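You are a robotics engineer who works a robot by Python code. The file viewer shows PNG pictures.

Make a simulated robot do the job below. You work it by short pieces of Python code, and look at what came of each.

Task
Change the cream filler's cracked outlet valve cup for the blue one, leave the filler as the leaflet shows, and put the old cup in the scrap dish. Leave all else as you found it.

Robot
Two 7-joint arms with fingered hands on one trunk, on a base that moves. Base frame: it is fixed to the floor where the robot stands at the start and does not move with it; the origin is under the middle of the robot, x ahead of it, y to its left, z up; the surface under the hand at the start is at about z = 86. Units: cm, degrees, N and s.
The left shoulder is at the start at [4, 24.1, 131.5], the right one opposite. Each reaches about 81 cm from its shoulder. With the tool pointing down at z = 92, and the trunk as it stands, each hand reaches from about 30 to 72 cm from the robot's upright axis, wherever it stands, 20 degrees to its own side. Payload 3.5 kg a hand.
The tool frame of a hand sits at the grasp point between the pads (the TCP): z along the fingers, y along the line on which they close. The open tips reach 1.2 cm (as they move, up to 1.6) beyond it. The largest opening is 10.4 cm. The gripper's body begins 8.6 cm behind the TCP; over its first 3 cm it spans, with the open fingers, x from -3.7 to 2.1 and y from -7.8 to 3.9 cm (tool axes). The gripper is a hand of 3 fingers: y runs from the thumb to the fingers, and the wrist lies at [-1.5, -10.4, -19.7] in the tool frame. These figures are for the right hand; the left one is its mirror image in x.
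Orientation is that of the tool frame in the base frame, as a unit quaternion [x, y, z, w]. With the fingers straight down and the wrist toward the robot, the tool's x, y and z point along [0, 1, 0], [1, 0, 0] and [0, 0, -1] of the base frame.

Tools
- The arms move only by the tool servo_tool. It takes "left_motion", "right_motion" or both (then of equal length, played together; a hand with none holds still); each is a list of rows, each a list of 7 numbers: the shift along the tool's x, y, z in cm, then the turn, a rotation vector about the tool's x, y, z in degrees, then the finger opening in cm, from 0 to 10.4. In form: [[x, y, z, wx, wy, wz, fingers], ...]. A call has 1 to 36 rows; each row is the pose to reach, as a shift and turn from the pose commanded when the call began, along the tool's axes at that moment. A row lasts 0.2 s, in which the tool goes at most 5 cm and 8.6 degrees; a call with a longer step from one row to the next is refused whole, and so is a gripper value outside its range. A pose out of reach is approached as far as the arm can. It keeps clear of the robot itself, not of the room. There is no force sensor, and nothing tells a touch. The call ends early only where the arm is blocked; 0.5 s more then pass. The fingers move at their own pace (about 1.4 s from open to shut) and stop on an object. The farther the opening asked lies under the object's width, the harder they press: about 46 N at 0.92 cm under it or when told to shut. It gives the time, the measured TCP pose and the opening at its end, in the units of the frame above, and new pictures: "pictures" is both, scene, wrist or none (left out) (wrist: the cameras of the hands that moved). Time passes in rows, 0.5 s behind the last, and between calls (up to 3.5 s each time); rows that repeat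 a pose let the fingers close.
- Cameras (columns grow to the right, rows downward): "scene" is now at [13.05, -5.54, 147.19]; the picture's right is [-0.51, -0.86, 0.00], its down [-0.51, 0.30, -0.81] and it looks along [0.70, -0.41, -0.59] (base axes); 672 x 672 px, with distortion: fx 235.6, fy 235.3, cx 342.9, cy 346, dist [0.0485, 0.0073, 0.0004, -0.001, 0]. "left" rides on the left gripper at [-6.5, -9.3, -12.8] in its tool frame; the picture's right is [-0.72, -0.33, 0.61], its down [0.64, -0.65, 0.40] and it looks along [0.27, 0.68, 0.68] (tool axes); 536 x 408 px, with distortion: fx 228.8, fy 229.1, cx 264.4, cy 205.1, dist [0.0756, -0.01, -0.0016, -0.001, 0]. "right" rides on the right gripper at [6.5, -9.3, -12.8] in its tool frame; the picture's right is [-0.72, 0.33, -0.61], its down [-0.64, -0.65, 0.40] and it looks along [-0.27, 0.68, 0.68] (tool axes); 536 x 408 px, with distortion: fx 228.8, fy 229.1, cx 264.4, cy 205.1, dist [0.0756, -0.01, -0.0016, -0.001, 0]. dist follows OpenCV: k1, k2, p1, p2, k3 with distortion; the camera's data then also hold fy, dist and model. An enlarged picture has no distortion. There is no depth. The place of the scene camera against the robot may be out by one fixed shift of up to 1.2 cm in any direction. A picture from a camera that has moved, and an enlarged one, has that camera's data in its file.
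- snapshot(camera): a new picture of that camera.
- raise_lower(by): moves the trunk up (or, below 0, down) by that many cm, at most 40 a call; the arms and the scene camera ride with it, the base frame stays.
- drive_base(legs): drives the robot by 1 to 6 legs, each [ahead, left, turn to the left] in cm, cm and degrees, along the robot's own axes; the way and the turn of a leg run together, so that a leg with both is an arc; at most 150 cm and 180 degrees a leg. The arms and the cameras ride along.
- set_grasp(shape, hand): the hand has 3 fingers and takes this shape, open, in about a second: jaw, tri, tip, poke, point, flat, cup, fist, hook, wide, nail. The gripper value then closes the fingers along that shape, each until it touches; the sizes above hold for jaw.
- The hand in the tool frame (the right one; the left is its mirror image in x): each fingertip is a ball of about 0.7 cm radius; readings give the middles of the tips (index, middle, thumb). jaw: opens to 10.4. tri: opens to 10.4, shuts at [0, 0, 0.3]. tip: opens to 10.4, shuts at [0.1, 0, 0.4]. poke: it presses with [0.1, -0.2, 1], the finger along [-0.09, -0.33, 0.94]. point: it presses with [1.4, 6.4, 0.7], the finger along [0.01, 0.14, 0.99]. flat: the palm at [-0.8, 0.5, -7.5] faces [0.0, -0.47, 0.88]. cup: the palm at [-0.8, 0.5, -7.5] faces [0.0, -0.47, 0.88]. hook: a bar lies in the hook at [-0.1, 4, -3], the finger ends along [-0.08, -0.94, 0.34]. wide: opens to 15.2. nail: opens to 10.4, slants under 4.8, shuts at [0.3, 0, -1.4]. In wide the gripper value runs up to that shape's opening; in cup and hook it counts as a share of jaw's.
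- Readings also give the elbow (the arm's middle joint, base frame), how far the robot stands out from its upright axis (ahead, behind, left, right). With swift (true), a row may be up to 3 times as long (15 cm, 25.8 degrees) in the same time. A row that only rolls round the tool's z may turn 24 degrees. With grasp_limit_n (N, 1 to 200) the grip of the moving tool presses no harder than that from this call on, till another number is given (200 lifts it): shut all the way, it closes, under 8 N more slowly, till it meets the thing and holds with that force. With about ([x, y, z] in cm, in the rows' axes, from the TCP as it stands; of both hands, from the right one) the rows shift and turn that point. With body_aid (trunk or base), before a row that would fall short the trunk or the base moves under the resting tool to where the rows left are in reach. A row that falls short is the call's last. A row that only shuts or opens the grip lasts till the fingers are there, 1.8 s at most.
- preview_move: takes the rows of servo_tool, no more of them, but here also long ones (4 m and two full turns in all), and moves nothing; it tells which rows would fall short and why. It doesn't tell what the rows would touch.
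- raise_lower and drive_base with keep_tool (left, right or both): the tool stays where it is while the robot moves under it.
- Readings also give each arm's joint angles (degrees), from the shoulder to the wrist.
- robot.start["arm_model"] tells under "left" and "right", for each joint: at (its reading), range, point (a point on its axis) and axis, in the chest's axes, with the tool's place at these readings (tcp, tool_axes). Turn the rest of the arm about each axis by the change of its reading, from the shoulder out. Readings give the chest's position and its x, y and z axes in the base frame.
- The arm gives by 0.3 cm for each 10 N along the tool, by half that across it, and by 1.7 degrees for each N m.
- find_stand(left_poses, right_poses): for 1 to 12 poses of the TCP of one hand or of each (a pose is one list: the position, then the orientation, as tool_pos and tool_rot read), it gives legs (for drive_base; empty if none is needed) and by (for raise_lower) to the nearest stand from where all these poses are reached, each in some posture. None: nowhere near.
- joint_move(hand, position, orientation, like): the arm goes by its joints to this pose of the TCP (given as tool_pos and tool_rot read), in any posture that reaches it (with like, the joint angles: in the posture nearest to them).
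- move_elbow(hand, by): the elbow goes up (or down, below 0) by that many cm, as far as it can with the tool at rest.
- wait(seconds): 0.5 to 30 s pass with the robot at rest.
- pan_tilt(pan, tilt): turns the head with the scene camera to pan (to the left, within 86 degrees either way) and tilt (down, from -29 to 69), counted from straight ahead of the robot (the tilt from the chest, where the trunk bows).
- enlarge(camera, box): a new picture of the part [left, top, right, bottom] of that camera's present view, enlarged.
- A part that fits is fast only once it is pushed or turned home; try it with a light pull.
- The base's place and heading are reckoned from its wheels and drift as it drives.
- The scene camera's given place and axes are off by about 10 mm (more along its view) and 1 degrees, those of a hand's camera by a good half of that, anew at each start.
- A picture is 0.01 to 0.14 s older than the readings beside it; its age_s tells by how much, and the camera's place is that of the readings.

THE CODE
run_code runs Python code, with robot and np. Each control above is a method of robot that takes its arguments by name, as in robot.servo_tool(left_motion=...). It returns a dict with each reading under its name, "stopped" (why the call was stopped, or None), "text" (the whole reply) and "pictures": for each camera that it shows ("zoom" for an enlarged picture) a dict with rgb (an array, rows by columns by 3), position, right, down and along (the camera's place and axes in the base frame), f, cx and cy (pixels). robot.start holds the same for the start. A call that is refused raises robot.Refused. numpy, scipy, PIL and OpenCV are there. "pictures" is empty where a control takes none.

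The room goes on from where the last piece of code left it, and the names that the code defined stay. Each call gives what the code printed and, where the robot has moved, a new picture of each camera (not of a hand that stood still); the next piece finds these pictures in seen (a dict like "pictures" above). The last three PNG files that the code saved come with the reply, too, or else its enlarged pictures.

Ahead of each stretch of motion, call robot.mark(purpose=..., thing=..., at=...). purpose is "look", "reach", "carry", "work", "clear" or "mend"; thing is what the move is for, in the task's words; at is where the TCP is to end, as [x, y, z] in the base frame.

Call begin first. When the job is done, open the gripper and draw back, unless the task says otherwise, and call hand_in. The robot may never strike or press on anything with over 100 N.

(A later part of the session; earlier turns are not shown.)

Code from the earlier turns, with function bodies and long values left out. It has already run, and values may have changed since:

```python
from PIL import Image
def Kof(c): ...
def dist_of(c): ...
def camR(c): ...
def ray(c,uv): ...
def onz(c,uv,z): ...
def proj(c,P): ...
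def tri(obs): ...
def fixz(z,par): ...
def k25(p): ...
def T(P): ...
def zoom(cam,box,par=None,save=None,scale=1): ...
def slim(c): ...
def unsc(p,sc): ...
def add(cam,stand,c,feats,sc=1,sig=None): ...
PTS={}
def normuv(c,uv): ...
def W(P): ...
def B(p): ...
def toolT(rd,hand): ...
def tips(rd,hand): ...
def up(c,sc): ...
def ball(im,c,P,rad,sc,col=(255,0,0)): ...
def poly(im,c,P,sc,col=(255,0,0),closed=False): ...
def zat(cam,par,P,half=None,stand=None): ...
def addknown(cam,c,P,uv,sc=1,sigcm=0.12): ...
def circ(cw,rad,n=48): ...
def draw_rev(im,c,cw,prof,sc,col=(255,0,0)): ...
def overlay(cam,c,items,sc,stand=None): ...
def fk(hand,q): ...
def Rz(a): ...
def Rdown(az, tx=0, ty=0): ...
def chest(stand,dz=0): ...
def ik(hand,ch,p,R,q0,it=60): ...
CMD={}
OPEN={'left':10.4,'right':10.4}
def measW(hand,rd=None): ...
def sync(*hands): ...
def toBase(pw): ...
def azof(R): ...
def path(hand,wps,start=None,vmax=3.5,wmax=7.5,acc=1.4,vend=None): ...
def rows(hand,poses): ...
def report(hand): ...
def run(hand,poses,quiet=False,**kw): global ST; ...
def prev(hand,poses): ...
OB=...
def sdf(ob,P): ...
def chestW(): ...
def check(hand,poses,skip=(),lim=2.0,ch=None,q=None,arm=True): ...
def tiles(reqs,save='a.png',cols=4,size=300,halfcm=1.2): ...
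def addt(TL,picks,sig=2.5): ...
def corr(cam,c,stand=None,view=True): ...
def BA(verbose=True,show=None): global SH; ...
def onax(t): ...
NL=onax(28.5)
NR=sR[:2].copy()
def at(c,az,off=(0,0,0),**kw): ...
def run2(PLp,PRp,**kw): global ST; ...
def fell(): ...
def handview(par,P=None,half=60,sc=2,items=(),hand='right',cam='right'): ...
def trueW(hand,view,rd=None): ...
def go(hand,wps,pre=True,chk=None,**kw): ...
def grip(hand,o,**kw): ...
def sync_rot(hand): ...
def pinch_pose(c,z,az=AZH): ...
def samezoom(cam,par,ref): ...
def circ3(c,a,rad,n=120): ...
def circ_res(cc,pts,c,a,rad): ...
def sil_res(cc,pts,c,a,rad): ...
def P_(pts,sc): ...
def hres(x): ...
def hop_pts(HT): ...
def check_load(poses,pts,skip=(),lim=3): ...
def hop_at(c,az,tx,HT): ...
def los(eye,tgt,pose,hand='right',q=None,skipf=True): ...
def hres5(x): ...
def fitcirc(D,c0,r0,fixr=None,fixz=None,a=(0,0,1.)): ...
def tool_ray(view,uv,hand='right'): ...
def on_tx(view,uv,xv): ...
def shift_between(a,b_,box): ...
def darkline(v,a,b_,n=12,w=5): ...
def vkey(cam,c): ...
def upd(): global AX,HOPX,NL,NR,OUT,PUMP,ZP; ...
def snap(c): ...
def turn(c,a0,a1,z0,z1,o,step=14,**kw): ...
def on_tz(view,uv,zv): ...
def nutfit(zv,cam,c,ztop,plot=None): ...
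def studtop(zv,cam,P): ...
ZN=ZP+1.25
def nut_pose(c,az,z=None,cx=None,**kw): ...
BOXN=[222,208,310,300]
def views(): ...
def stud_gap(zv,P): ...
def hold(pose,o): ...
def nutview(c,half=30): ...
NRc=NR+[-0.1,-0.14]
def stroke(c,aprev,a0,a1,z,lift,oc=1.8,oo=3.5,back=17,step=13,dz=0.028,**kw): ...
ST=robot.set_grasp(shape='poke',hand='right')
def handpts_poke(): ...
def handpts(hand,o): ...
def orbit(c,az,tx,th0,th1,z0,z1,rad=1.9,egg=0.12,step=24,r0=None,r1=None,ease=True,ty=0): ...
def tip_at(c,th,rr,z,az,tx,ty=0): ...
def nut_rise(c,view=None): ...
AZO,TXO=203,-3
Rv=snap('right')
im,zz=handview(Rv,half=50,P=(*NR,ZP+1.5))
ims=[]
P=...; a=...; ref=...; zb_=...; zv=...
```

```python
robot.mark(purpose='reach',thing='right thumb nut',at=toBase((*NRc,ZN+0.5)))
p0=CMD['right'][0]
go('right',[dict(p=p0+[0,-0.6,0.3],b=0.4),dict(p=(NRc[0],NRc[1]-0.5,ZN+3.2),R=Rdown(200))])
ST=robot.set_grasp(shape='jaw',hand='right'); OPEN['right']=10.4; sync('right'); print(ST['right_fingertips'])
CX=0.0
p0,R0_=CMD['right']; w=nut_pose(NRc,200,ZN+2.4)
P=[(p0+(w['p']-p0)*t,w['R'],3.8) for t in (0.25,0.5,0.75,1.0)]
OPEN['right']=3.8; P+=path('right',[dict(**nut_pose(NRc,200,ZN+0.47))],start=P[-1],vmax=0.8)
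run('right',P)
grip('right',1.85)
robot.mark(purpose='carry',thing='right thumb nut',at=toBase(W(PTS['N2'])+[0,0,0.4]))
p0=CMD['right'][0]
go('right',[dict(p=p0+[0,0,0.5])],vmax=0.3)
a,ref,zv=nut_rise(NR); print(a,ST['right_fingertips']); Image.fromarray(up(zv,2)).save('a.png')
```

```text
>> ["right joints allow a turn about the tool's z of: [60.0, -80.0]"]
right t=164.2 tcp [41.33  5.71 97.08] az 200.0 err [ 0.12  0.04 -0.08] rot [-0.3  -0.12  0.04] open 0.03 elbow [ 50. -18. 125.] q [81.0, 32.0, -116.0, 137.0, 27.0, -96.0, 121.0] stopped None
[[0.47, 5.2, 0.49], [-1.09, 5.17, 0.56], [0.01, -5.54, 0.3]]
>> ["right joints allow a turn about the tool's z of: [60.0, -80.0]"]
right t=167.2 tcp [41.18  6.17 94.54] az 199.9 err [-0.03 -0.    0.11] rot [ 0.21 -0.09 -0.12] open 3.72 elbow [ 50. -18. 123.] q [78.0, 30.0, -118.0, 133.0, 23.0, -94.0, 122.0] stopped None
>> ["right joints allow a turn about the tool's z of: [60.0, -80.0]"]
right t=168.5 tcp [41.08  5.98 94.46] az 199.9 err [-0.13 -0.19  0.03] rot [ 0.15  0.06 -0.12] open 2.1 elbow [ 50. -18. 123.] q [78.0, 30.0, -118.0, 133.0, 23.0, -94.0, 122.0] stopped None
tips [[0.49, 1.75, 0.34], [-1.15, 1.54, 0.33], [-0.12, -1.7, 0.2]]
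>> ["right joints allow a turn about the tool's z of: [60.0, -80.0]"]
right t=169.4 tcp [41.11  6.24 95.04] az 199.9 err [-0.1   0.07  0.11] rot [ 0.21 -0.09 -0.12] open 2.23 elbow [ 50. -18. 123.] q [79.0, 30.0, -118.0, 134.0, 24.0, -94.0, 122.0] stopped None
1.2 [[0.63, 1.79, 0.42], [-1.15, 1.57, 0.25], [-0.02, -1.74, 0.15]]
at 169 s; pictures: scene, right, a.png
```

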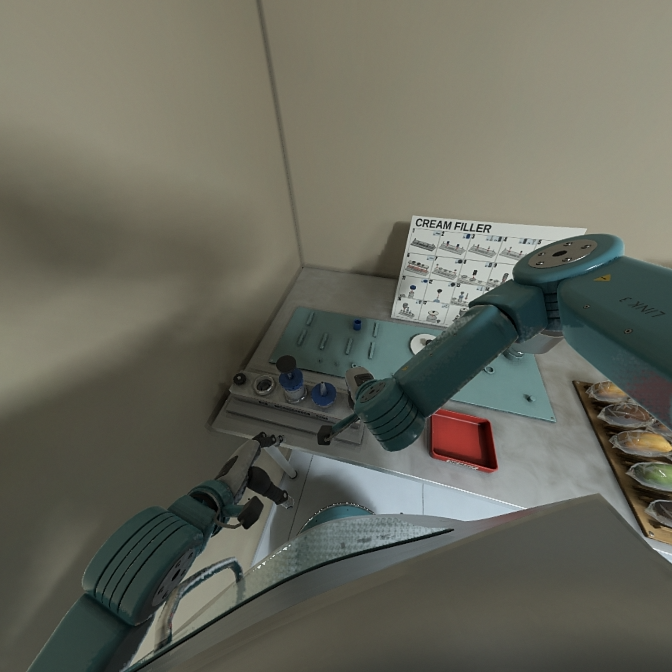

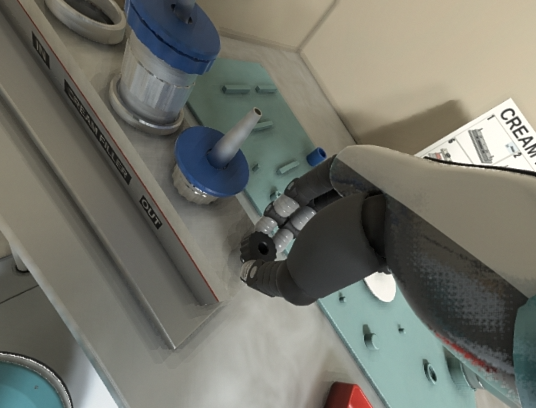

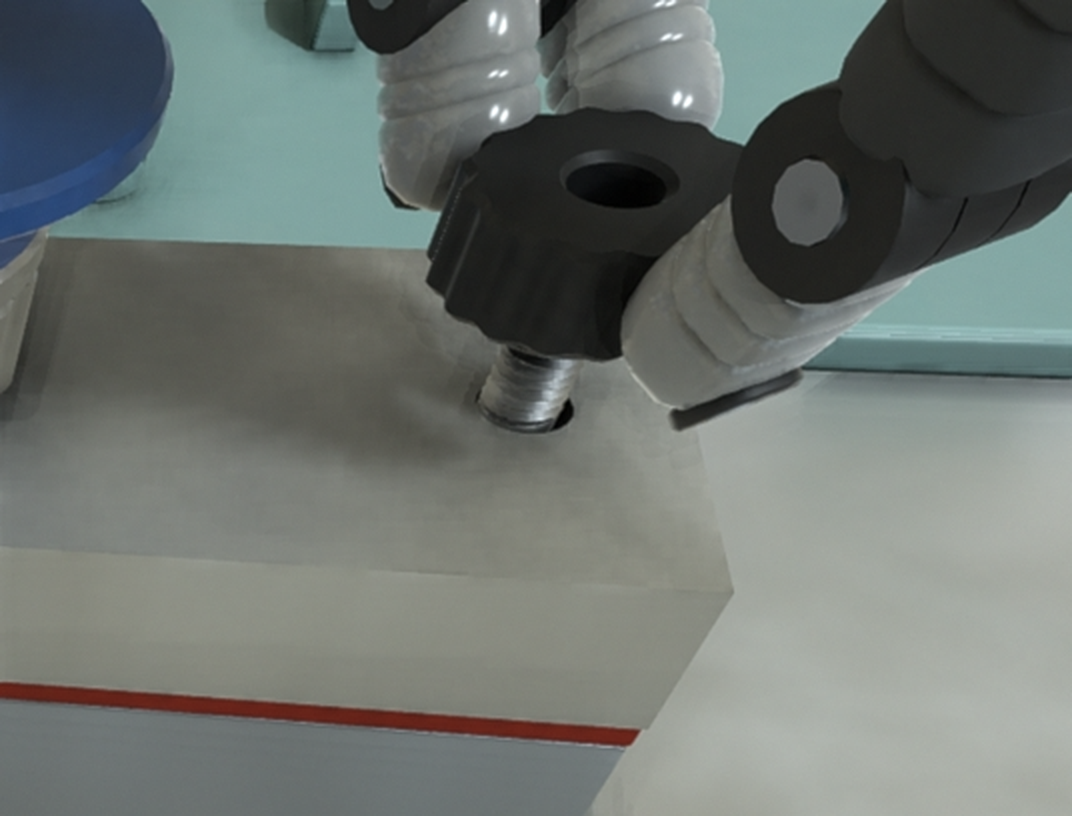

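```python
OB['nutR']=('c',*NR,0.4,92,94.3)
N2=W(PTS['N2']); N1=W(PTS['N1']); ZM=86.88
AZP=228
go('right',[dict(p=CMD['right'][0]+[0,0,2.2],b=1.2,v=1.5),dict(**nut_pose(N2,AZP,93.5),b=3),dict(**nut_pose(N2,AZP,89.55),v=1.5)],chk=('nutR',))
def three(P,hr=34,hl=22,hs=14,items=(),save='a.png',cams=('right','left','scene'),gam=1.0):
    out={};ims=[]
    for cam,h in (('right',hr),('left',hl),('scene',hs)):
        if cam not in cams: continue
        zz=zat(cam,snap(cam),B(P),half=h); sc=1.5 if cam!='scene' else 612/672
        im=overlay(cam,zz,items,sc)[:612]; im=np.clip((im/255.)**gam*255,0,255).astype(np.uint8)
        out[cam]=(corr(cam,zz),sc,zz); ims.append(im)
    W_=804
    ims=[np.pad(i,((0,612-i.shape[0]),(0,W_-i.shape[1]),(0,0))) for i in ims]
    offs={}
    for k,cam in enumerate(out): offs[cam]=np.array([k%2*W_,k//2*612])
    while len(ims)%2: ims.append(ims[0]*0)
    Image.fromarray(np.vstack([np.hstack(ims[i:i+2]) for i in range(0,len(ims),2)])).save(save)
    return {cam:(out[cam][0],(lambda pts,sc=out[cam][1],o=offs[cam]:P_(np.array(pts,float)-o,sc)),out[cam][2]) for cam in out}
V=three(N2+[0,0,0.8],items=[(N2[:2],[(0.25,N2[2])])],gam=0.7)
```

```text
11 rows; clearances {'mat': (1.6, 'fing', 10)} ik err 0.02 end q [90.0, 68.0, -135.0, 115.0, 10.0, -28.0, 81.0]
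>> ["right joints allow a turn about the tool's z of: [140.0, -20.0]"]
right t=172.1 tcp [54.94 -8.08 89.57] az 227.9 err [-0.    0.09  0.02] rot [ 0.24  0.08 -0.09] open 2.05 elbow [ 44. -38. 127.] q [79.0, 71.0, -122.0, 115.0, 15.0, -29.0, 73.0] stopped None
at 172 s; pictures: scene, right, a.png
```

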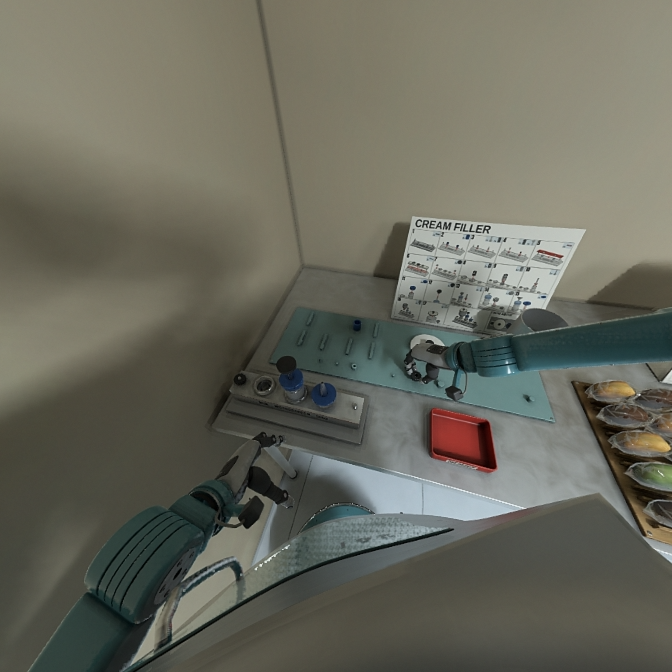

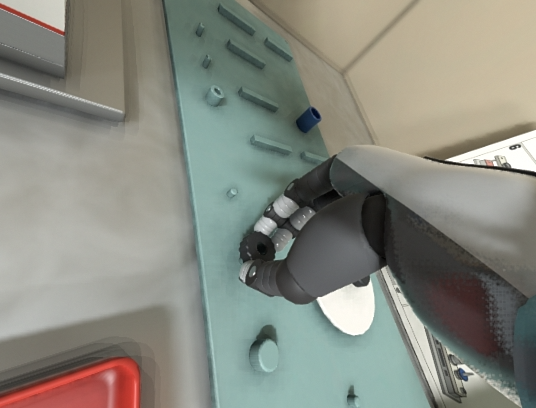

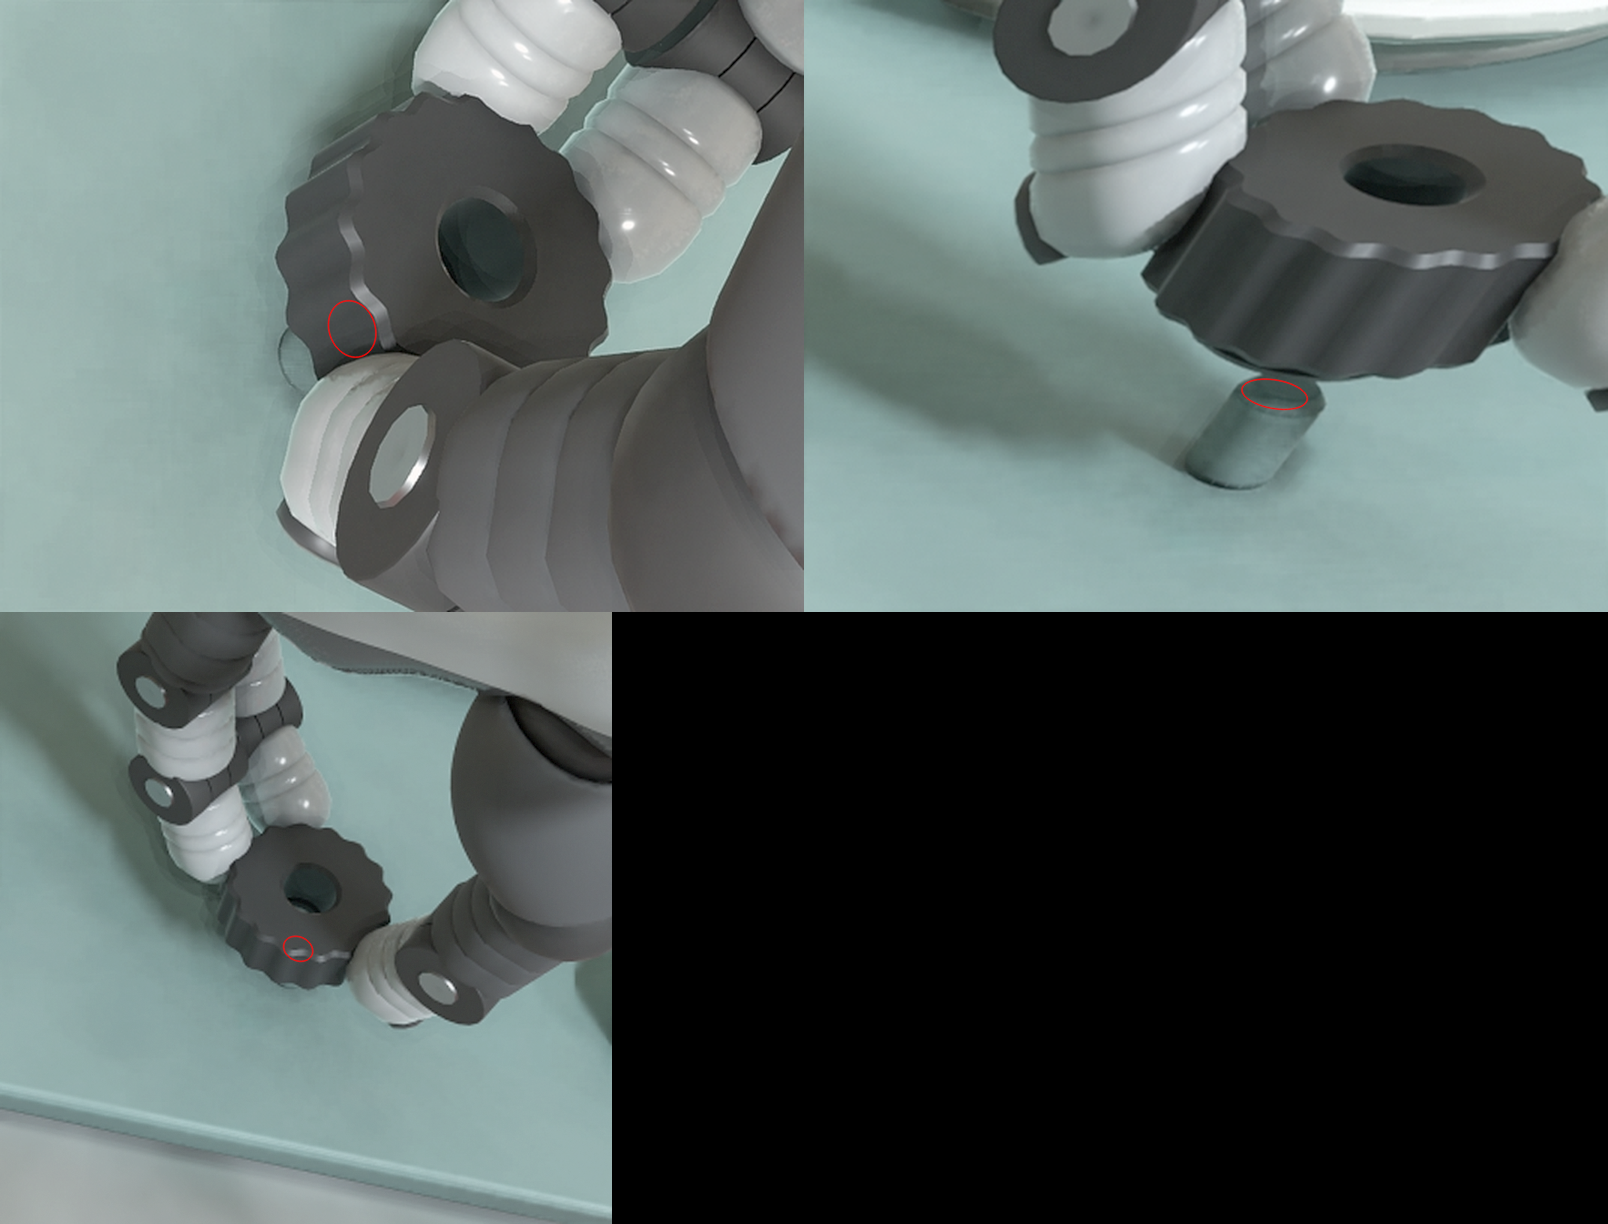

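```python
def tri3(V,**pk):
    P,e=tri([(V[c][0],V[c][1](uv)) for c,uv in pk.items()]); print('tri',W(P),e); return W(P)
h=tri3(V,right=(487,246),left=(1412,174),scene=(313,888))
pm,Rm=measW('right'); print('hole in tool',(h-pm)@Rm,'to peg',N2-h)
d=np.r_[(N2-h)[:2],0]; p0=CMD['right'][0]; drop=h[2]-1.3-ZM
go('right',[dict(p=p0+d+[0,0,-0.3],b=0.15),dict(p=p0+d+[0,0,-drop+0.03])],vmax=0.5)
V=three(N2+[0,0,0.3],items=[(N2[:2],[(0.55,ZM+1.3)])],gam=0.7)
```

```text
tri [54.98 -7.98 89.66] [0.03, 0.01, 0.03]
hole in tool [ 0.03  0.1  -0.09] to peg [-0.04 -0.19 -1.95]
>> ["right joints allow a turn about the tool's z of: [140.0, -20.0]"]
right t=173.2 tcp [54.87 -8.25 88.27] az 227.9 err [-0.02  0.1   0.17] rot [ 0.36  0.06 -0.09] open 2.04 elbow [ 44. -38. 126.] q [76.0, 70.0, -121.0, 113.0, 12.0, -28.0, 75.0] stopped None
at 173 s; pictures: scene, right, a.png
```

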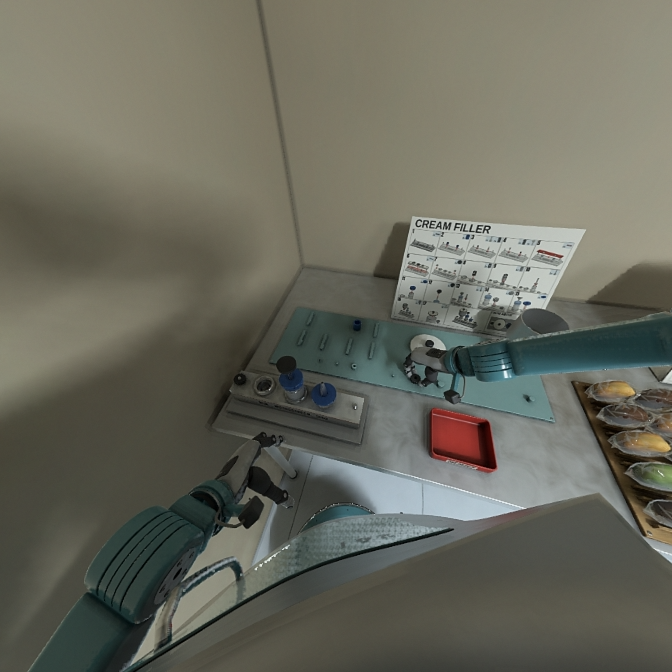

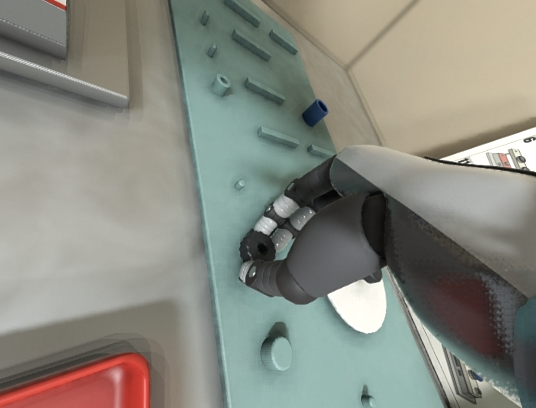

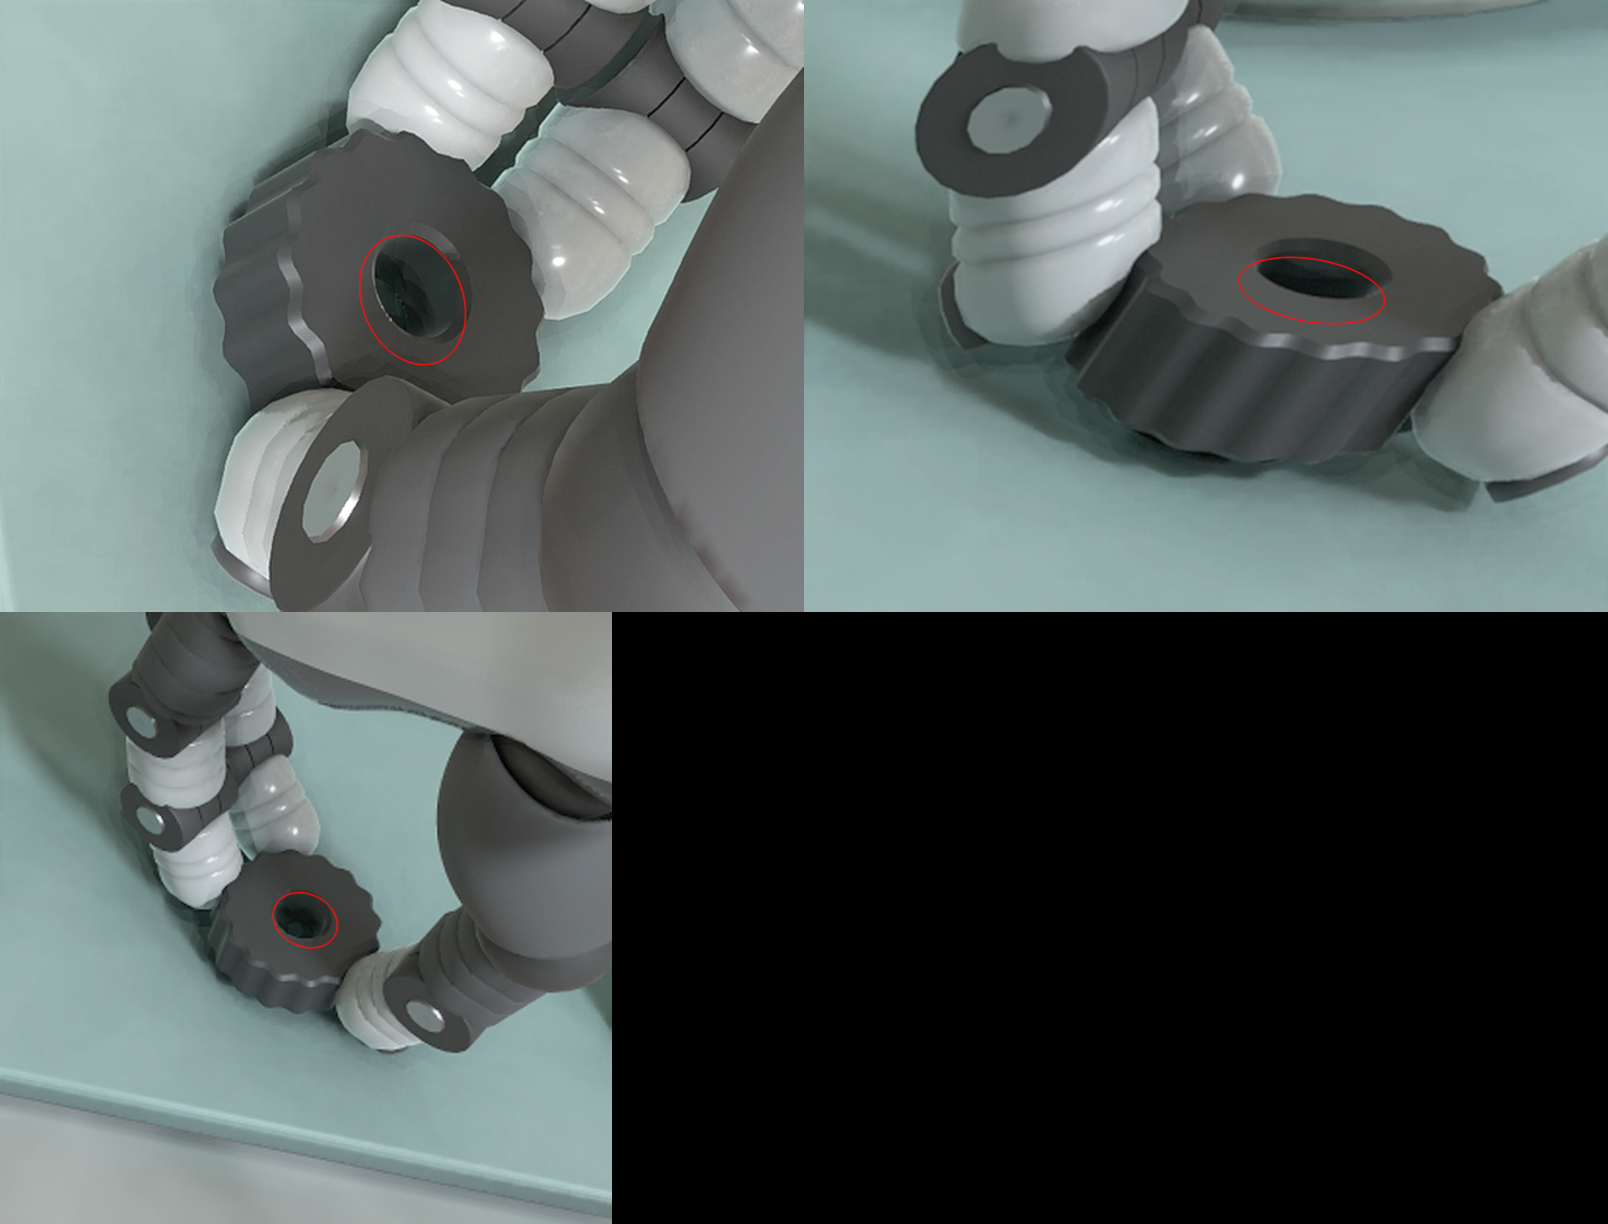

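```python
NUTREG={'R':dict(cmd=CMD['right'],meas=measW('right'))}
robot.mark(purpose='clear',thing='right thumb nut',at=toBase(CMD['right'][0]+[0,0,3]))
grip('right',3.7); sync('right')
OB['nutRp']=('c',*N2[:2],1.4,86,88.35)
CX=0.08; AL0=207
wps=[dict(p=CMD['right'][0]+[0,0,4],b=3),dict(p=(50,14,108),R=Rdown(222),b=8),dict(**nut_pose(NL+[0.5,-1.0],212,107),b=5),dict(**nut_pose(NL,AL0,ZN+2.2),v=2.5)]
P=path('right',wps); check('right',P); r=prev('right',P)
P2=P+path('right',[nut_pose(NL,AL0)],start=P[-1]); P2+=turn(NL,AL0,283,ZN,ZN,2); r=prev('right',P2)
```

```text
>> ["right joints allow a turn about the tool's z of: [140.0, -20.0]"]
right t=174.4 tcp [54.87 -8.32 88.12] az 227.9 err [-0.02  0.03  0.02] rot [ 0.36  0.06 -0.09] open 3.53 elbow [ 45. -38. 127.] q [76.0, 70.0, -121.0, 113.0, 12.0, -28.0, 75.0] stopped None
tips [[0.66, 2.67, 0.4], [-1.09, 2.48, 0.36], [0.01, -2.57, 0.31]]
21 rows; clearances {'table': (1.7, 'fing', 0), 'mat': (1.0, 'fing', 0), 'nutRp': (0.41, 'fing', 0), 'knob': (0.52, 'thumb', 12), 'nutL': (1.21, 'fing', 20)} ik err 0.01 end q [82.0, -14.0, -110.0, 67.0, 47.0, -71.0, 98.0]
21 rows; every row is in reach
right fingertips at the last pose, as now bent (base frame): [[70.6, 3.1, 95.7], [70.6, 1.4, 95.7], [65.4, 2.3, 95.7]]
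30 rows; every row is in reach
right fingertips at the last pose, as now bent (base frame): [[68.0, 5.1, 93.4], [69.7, 4.7, 93.4], [67.6, -0.1, 93.6]]
at 174 s; pictures: scene, right
```

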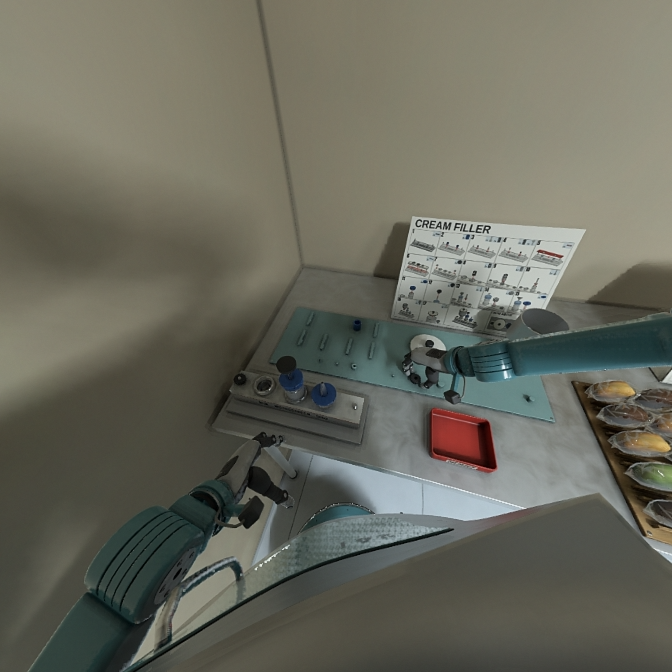

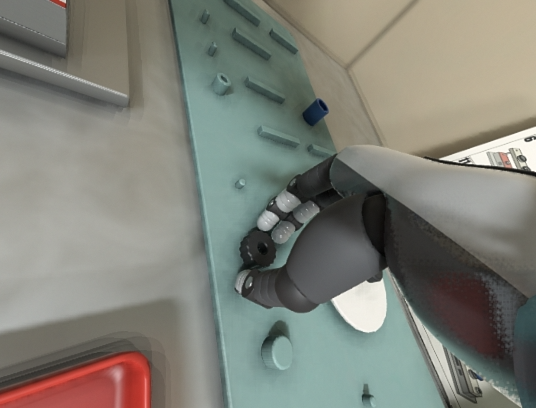

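```python
wps=[dict(p=CMD['right'][0]+[0,0,4],b=3),dict(p=(53,14,106),R=Rdown(222),b=8),dict(p=(49,30,106),R=Rdown(216),b=5),dict(**nut_pose(NL,209,101),b=3),dict(**nut_pose(NL,AL0,ZN+2.2),v=2)]
P=path('right',wps); check('right',P,lim=3)
robot.mark(purpose='reach',thing='left thumb nut',at=toBase(nut_pose(NL,AL0)['p']))
go('right',wps)
Rv=snap('right')
TA=tiles([('right',Rv,n) for n in ('studL','plateFL','pinS','pinS2','cup','ringP')],'b.png',halfcm=1.5,cols=3)
V=three((*NL,95),hr=55,hl=40,hs=22,items=[(NL,[(1.4,ZP+1.3)])],gam=0.8)
```

```text
20 rows; clearances {'table': (1.72, 'fing', 0), 'mat': (1.02, 'fing', 0), 'dish': (2.68, 'thumb', 0), 'nutRp': (0.41, 'fing', 0), 'wall': (2.42, 'cam', 19), 'nutL': (1.21, 'fing', 19), 'neck': (2.85, 'thumb', 19), 'body': (2.44, 'fing', 19)} ik err 0.01 end q [82.0, -14.0, -110.0, 67.0, 47.0, -71.0, 98.0]
>> ["right joints allow a turn about the tool's z of: [20.0, -100.0]"]
right t=178.8 tcp [42.4  34.6  96.06] az 207.3 err [ 0.02 -0.01 -0.1 ] rot [-0.4  -0.1   0.34] open 3.56 elbow [ 40.   2. 121.] q [71.0, -12.0, -94.0, 67.0, 32.0, -79.0, 88.0] stopped None
at 179 s; pictures: scene, right, b.png, a.png
```

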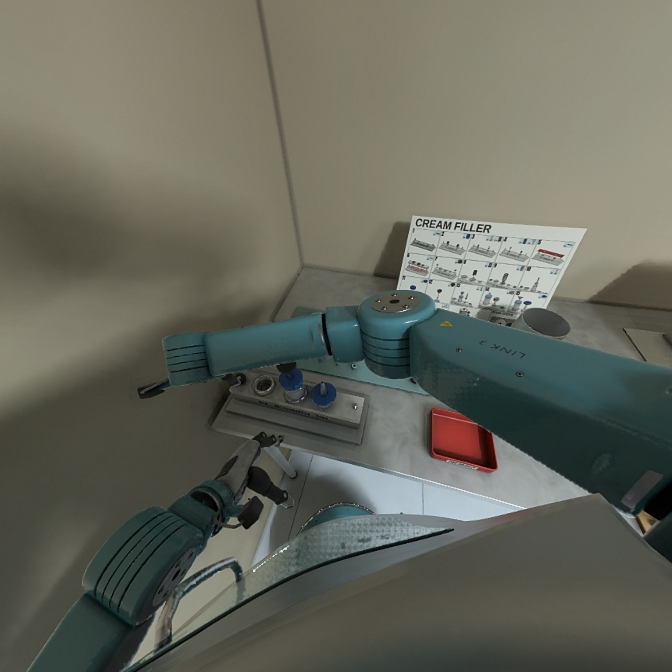

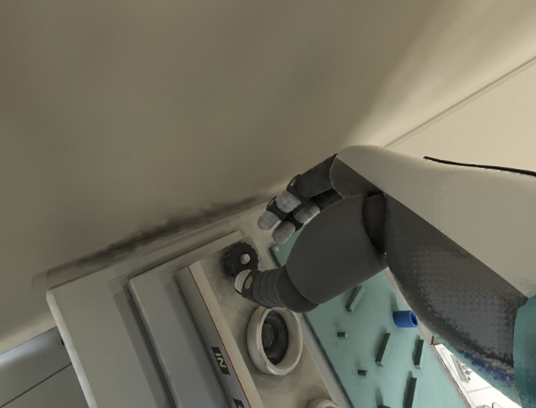

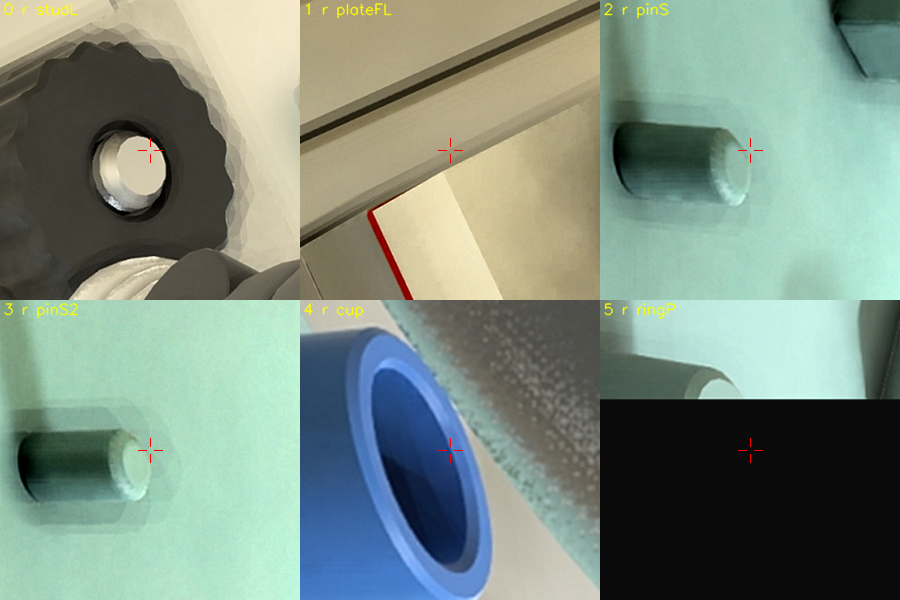

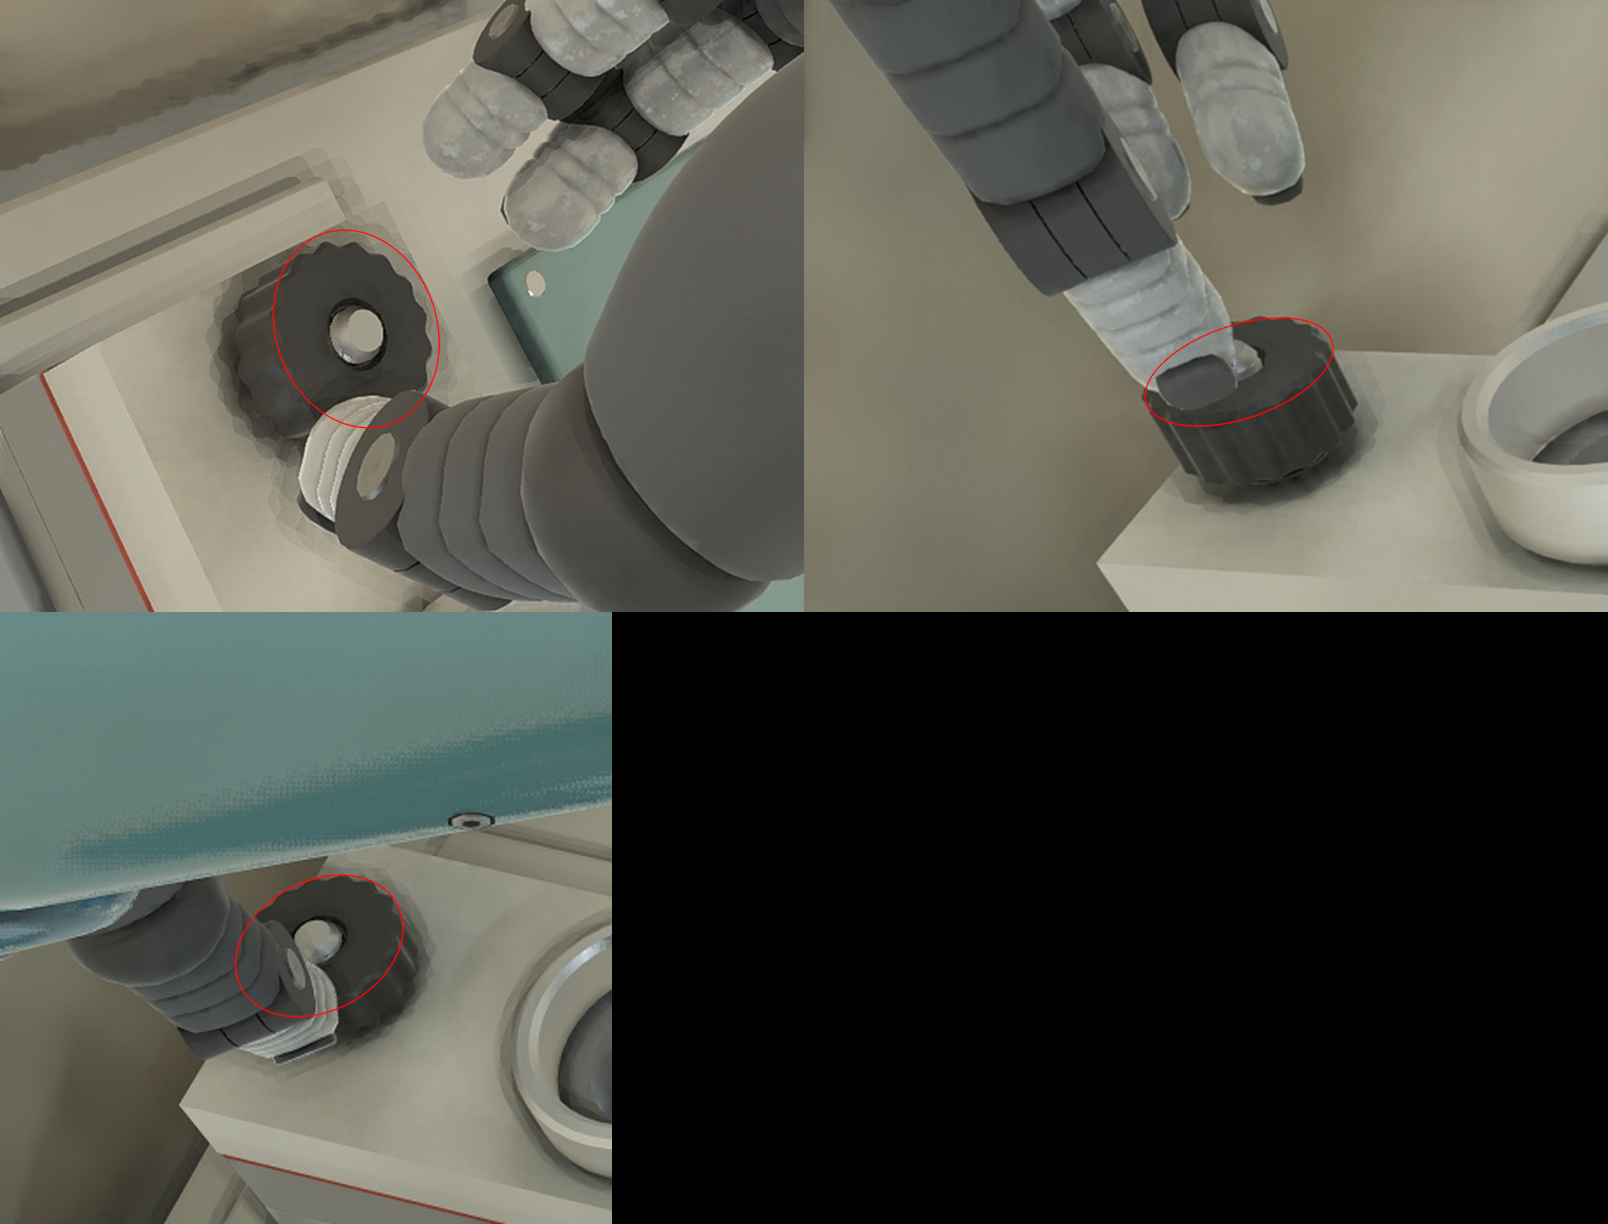

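```python
addt(TA,{0:(141,166),1:(444,171),2:(738,168),3:(137,465),4:(421,465)})
BA(verbose=False); upd(); ZN=ZP+1.25
pt,Rt=trueW('right',Rv); dL=pt-CMD['right'][0]; print('true-cmd',dL,'true-read',pt-measW('right')[0],'stud in tool',(W(PTS['studL'])-pt)@Rt)
NLc=NL-dL[:2]; ZNL=ZN-dL[2]
go('right',[dict(**nut_pose(NLc,AL0,ZNL))],vmax=1.0)
robot.mark(purpose='work',thing='left thumb nut',at=toBase(nut_pose(NLc,280,ZNL)['p']))
grip('right',1.75)
def views(c):
    Ra=snap('right'); La=snap('left'); return zoom('right',BOXN,Ra),zat('left',La,B((*c,ZP+1)),half=34)
v1=views(NL)
run('right',turn(NLc,AL0,AL0+34,ZNL,ZNL+0.01,1.75,step=5)); print(ST['right_fingertips'])
v2=views(NL)
Image.fromarray(np.vstack([np.hstack([up(v1[0],1.3),up(v2[0],1.3)]),np.hstack([up(v1[1],1.3),up(v2[1],1.3)])])).save('a.png')
```

```text
true-cmd [0.07 0.07 0.04] true-read [0.05 0.08 0.14] stud in tool [ 0.05 -0.12  1.89]
>> ["right joints allow a turn about the tool's z of: [20.0, -100.0]"]
right t=179.6 tcp [42.29 34.41 93.74] az 207.3 err [-0.   -0.11 -0.19] rot [-0.4  -0.1   0.34] open 3.56 elbow [ 39.   2. 119.] q [67.0, -13.0, -92.0, 64.0, 28.0, -78.0, 87.0] stopped None
>> ["right joints allow a turn about the tool's z of: [20.0, -100.0]"]
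right t=181.1 tcp [42.22 34.55 93.78] az 207.3 err [-0.07  0.04 -0.15] rot [-0.29 -0.14  0.25] open 1.69 elbow [ 39.   2. 118.] q [67.0, -13.0, -93.0, 64.0, 28.0, -78.0, 87.0] stopped None
tips [[0.57, 1.51, 0.33], [-1.15, 1.34, 0.2], [-0.11, -1.51, 0.22]]
>> ["right joints allow a turn about the tool's z of: [50.0, -70.0]"]
right t=183.0 tcp [42.18 34.63 93.93] az 241.1 err [-0.15  0.08 -0.01] rot [-0.01 -0.23  0.11] open 1.8 elbow [ 43.  -2. 119.] q [69.0, -3.0, -94.0, 72.0, 37.0, -56.0, 56.0] stopped None
[[0.62, 1.49, 0.44], [-1.13, 1.48, 0.21], [0.09, -1.62, 0.33]]
at 183 s; pictures: scene, right, a.png
```

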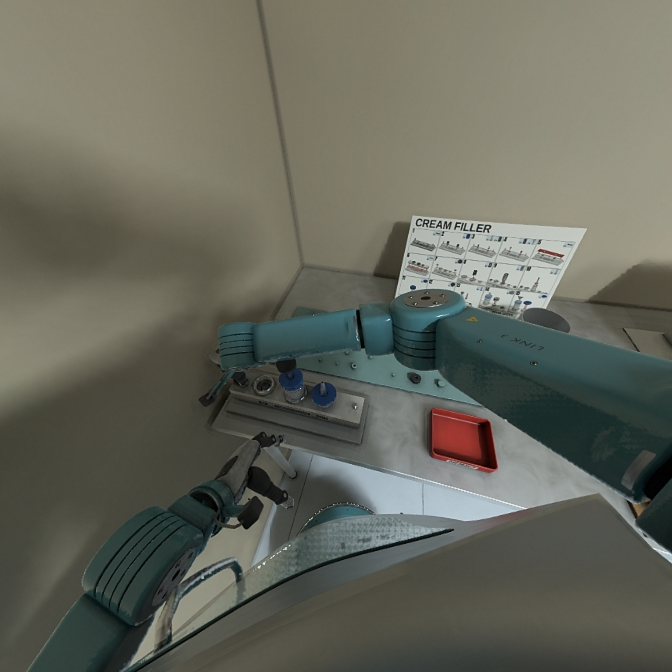

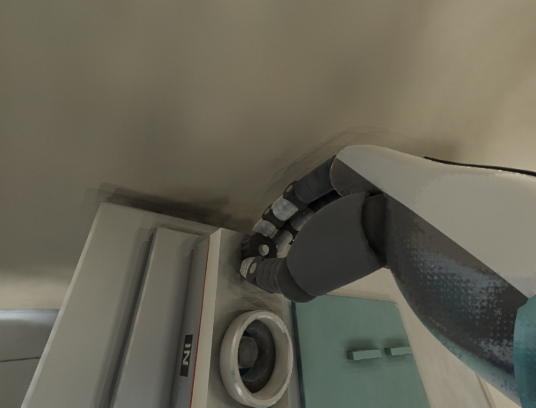

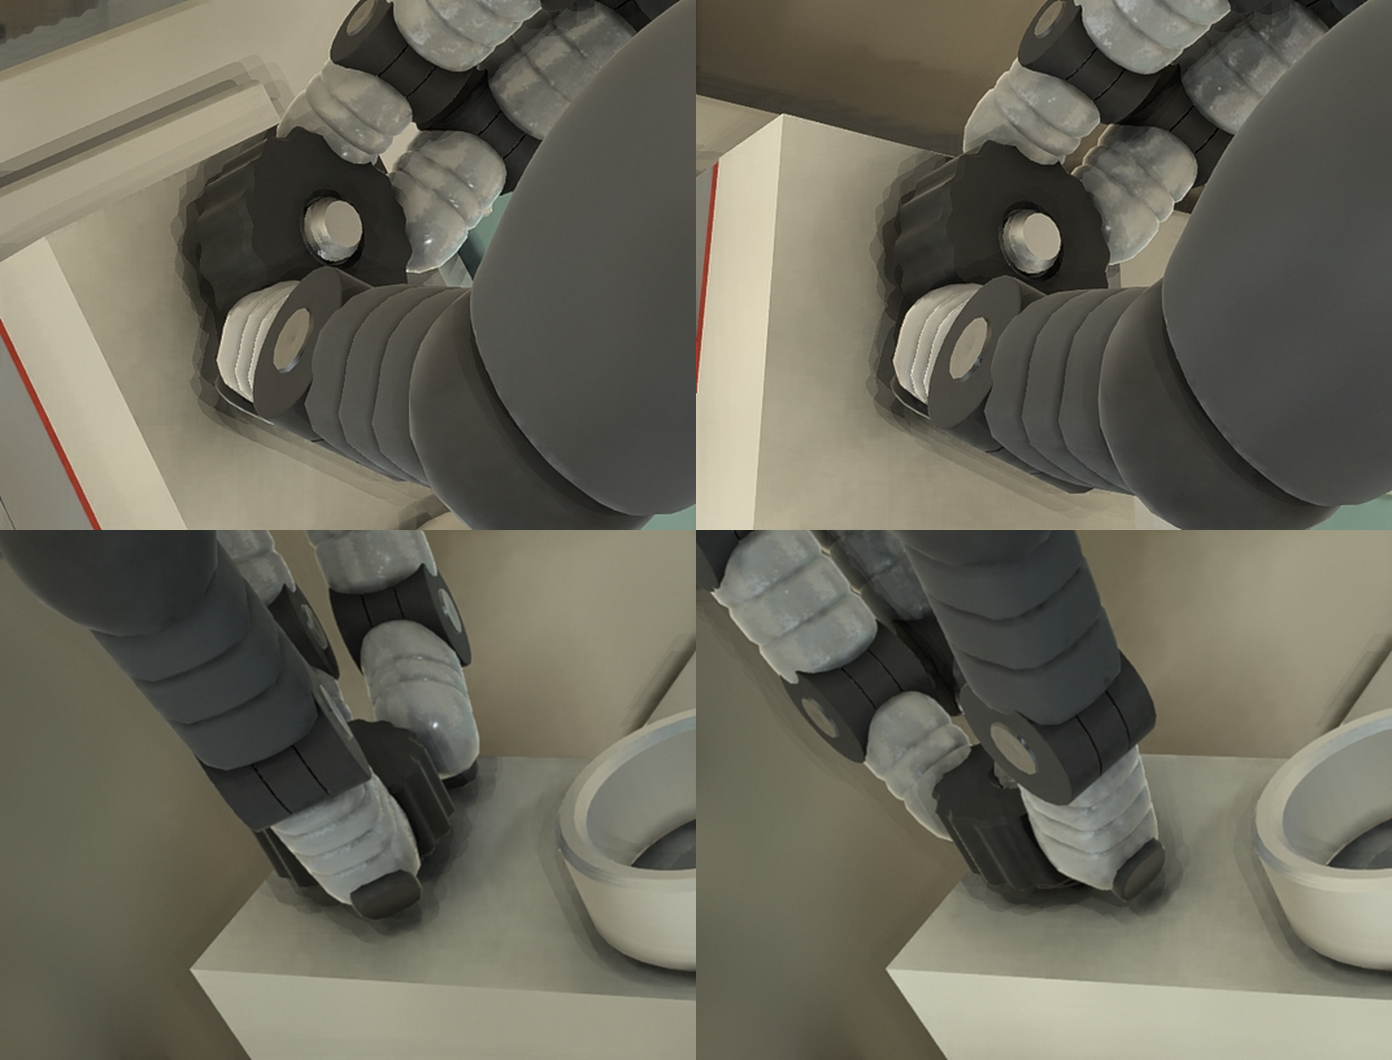

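```python
import inspect
V=three(np.array([NLc[0],NLc[1],94.0]))
for k,v in OB.items(): print(k,v)
```

```text
neck ('c', np.float64(42.15), np.float64(28.52), 2.35, 92, 93.9)
knob ('c', np.float64(41.86220502273224), np.float64(20.53810489967137), 2.05, 103, 106.4)
pump ('c', np.float64(41.86220502273224), np.float64(20.53810489967137), 2.5, 92, 100.4)
nozzle ('c', np.float64(41.6032470983001), np.float64(13.533226417464611), 0.7, 96, 101.1)
disc ('c', np.float64(41.6032470983001), np.float64(13.533226417464611), 2.85, 95.6, 96.3)
nutR ('c', np.float64(41.30997059254508), np.float64(6.313341545482524), 0.4, 92, 94.3)
nutL ('c', np.float64(42.38255637497278), np.float64(34.72690225839061), 1.4, 92, 94.3)
body ('b', 38.5, 45.3, 4.7, 36.6, 86, np.float64(92.6744705164831))
foot ('b', 35.5, 48.5, 3.5, 38, 86, 87.2)
table ('b', 32.4, 101, -150, 39.8, 82, 86.2)
mat ('b', 50.7, 77, -41, 33.3, 86, 86.9)
wall ('b', -100, 120, 40.5, 60, 0, 250)
leaflet ('b', 76.5, 90, -42, 1.5, 86, 118)
dish ('b', 37, 49.5, -26, -12, 86, 89)
cupB ('c', 70.85, 10.8, 1.3, 86, 89.6)
buns ('b', 33, 62, -90, -41.5, 86, 93)
lid ('c', np.float64(66.5), np.float64(-11.5), 5.3, 86, 87.9)
lidknob ('c', np.float64(66.5), np.float64(-11.5), 1.3, 86, 90.1)
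ringH ('c', np.float64(69.55), np.float64(-34.95), 2.3, 86, 88.9)
hopper ('c', np.float64(69.52), np.float64(-34.9), 5.05, 92, 100.9)
union ('c', np.float64(41.6032470983001), np.float64(13.533226417464611), 2.0, 92, 95.6)
lefthand ('c', 27, 19, 5, 86, 101)
leftcam ('c', 18.5, 14.5, 3, 104, 112)
leftwrist ('c', 14, 23, 6, 100, 117)
nutRp ('c', np.float64(54.93662260161281), np.float64(-8.161445969097002), 1.4, 86, 88.35)
at 183 s; pictures: a.png
```

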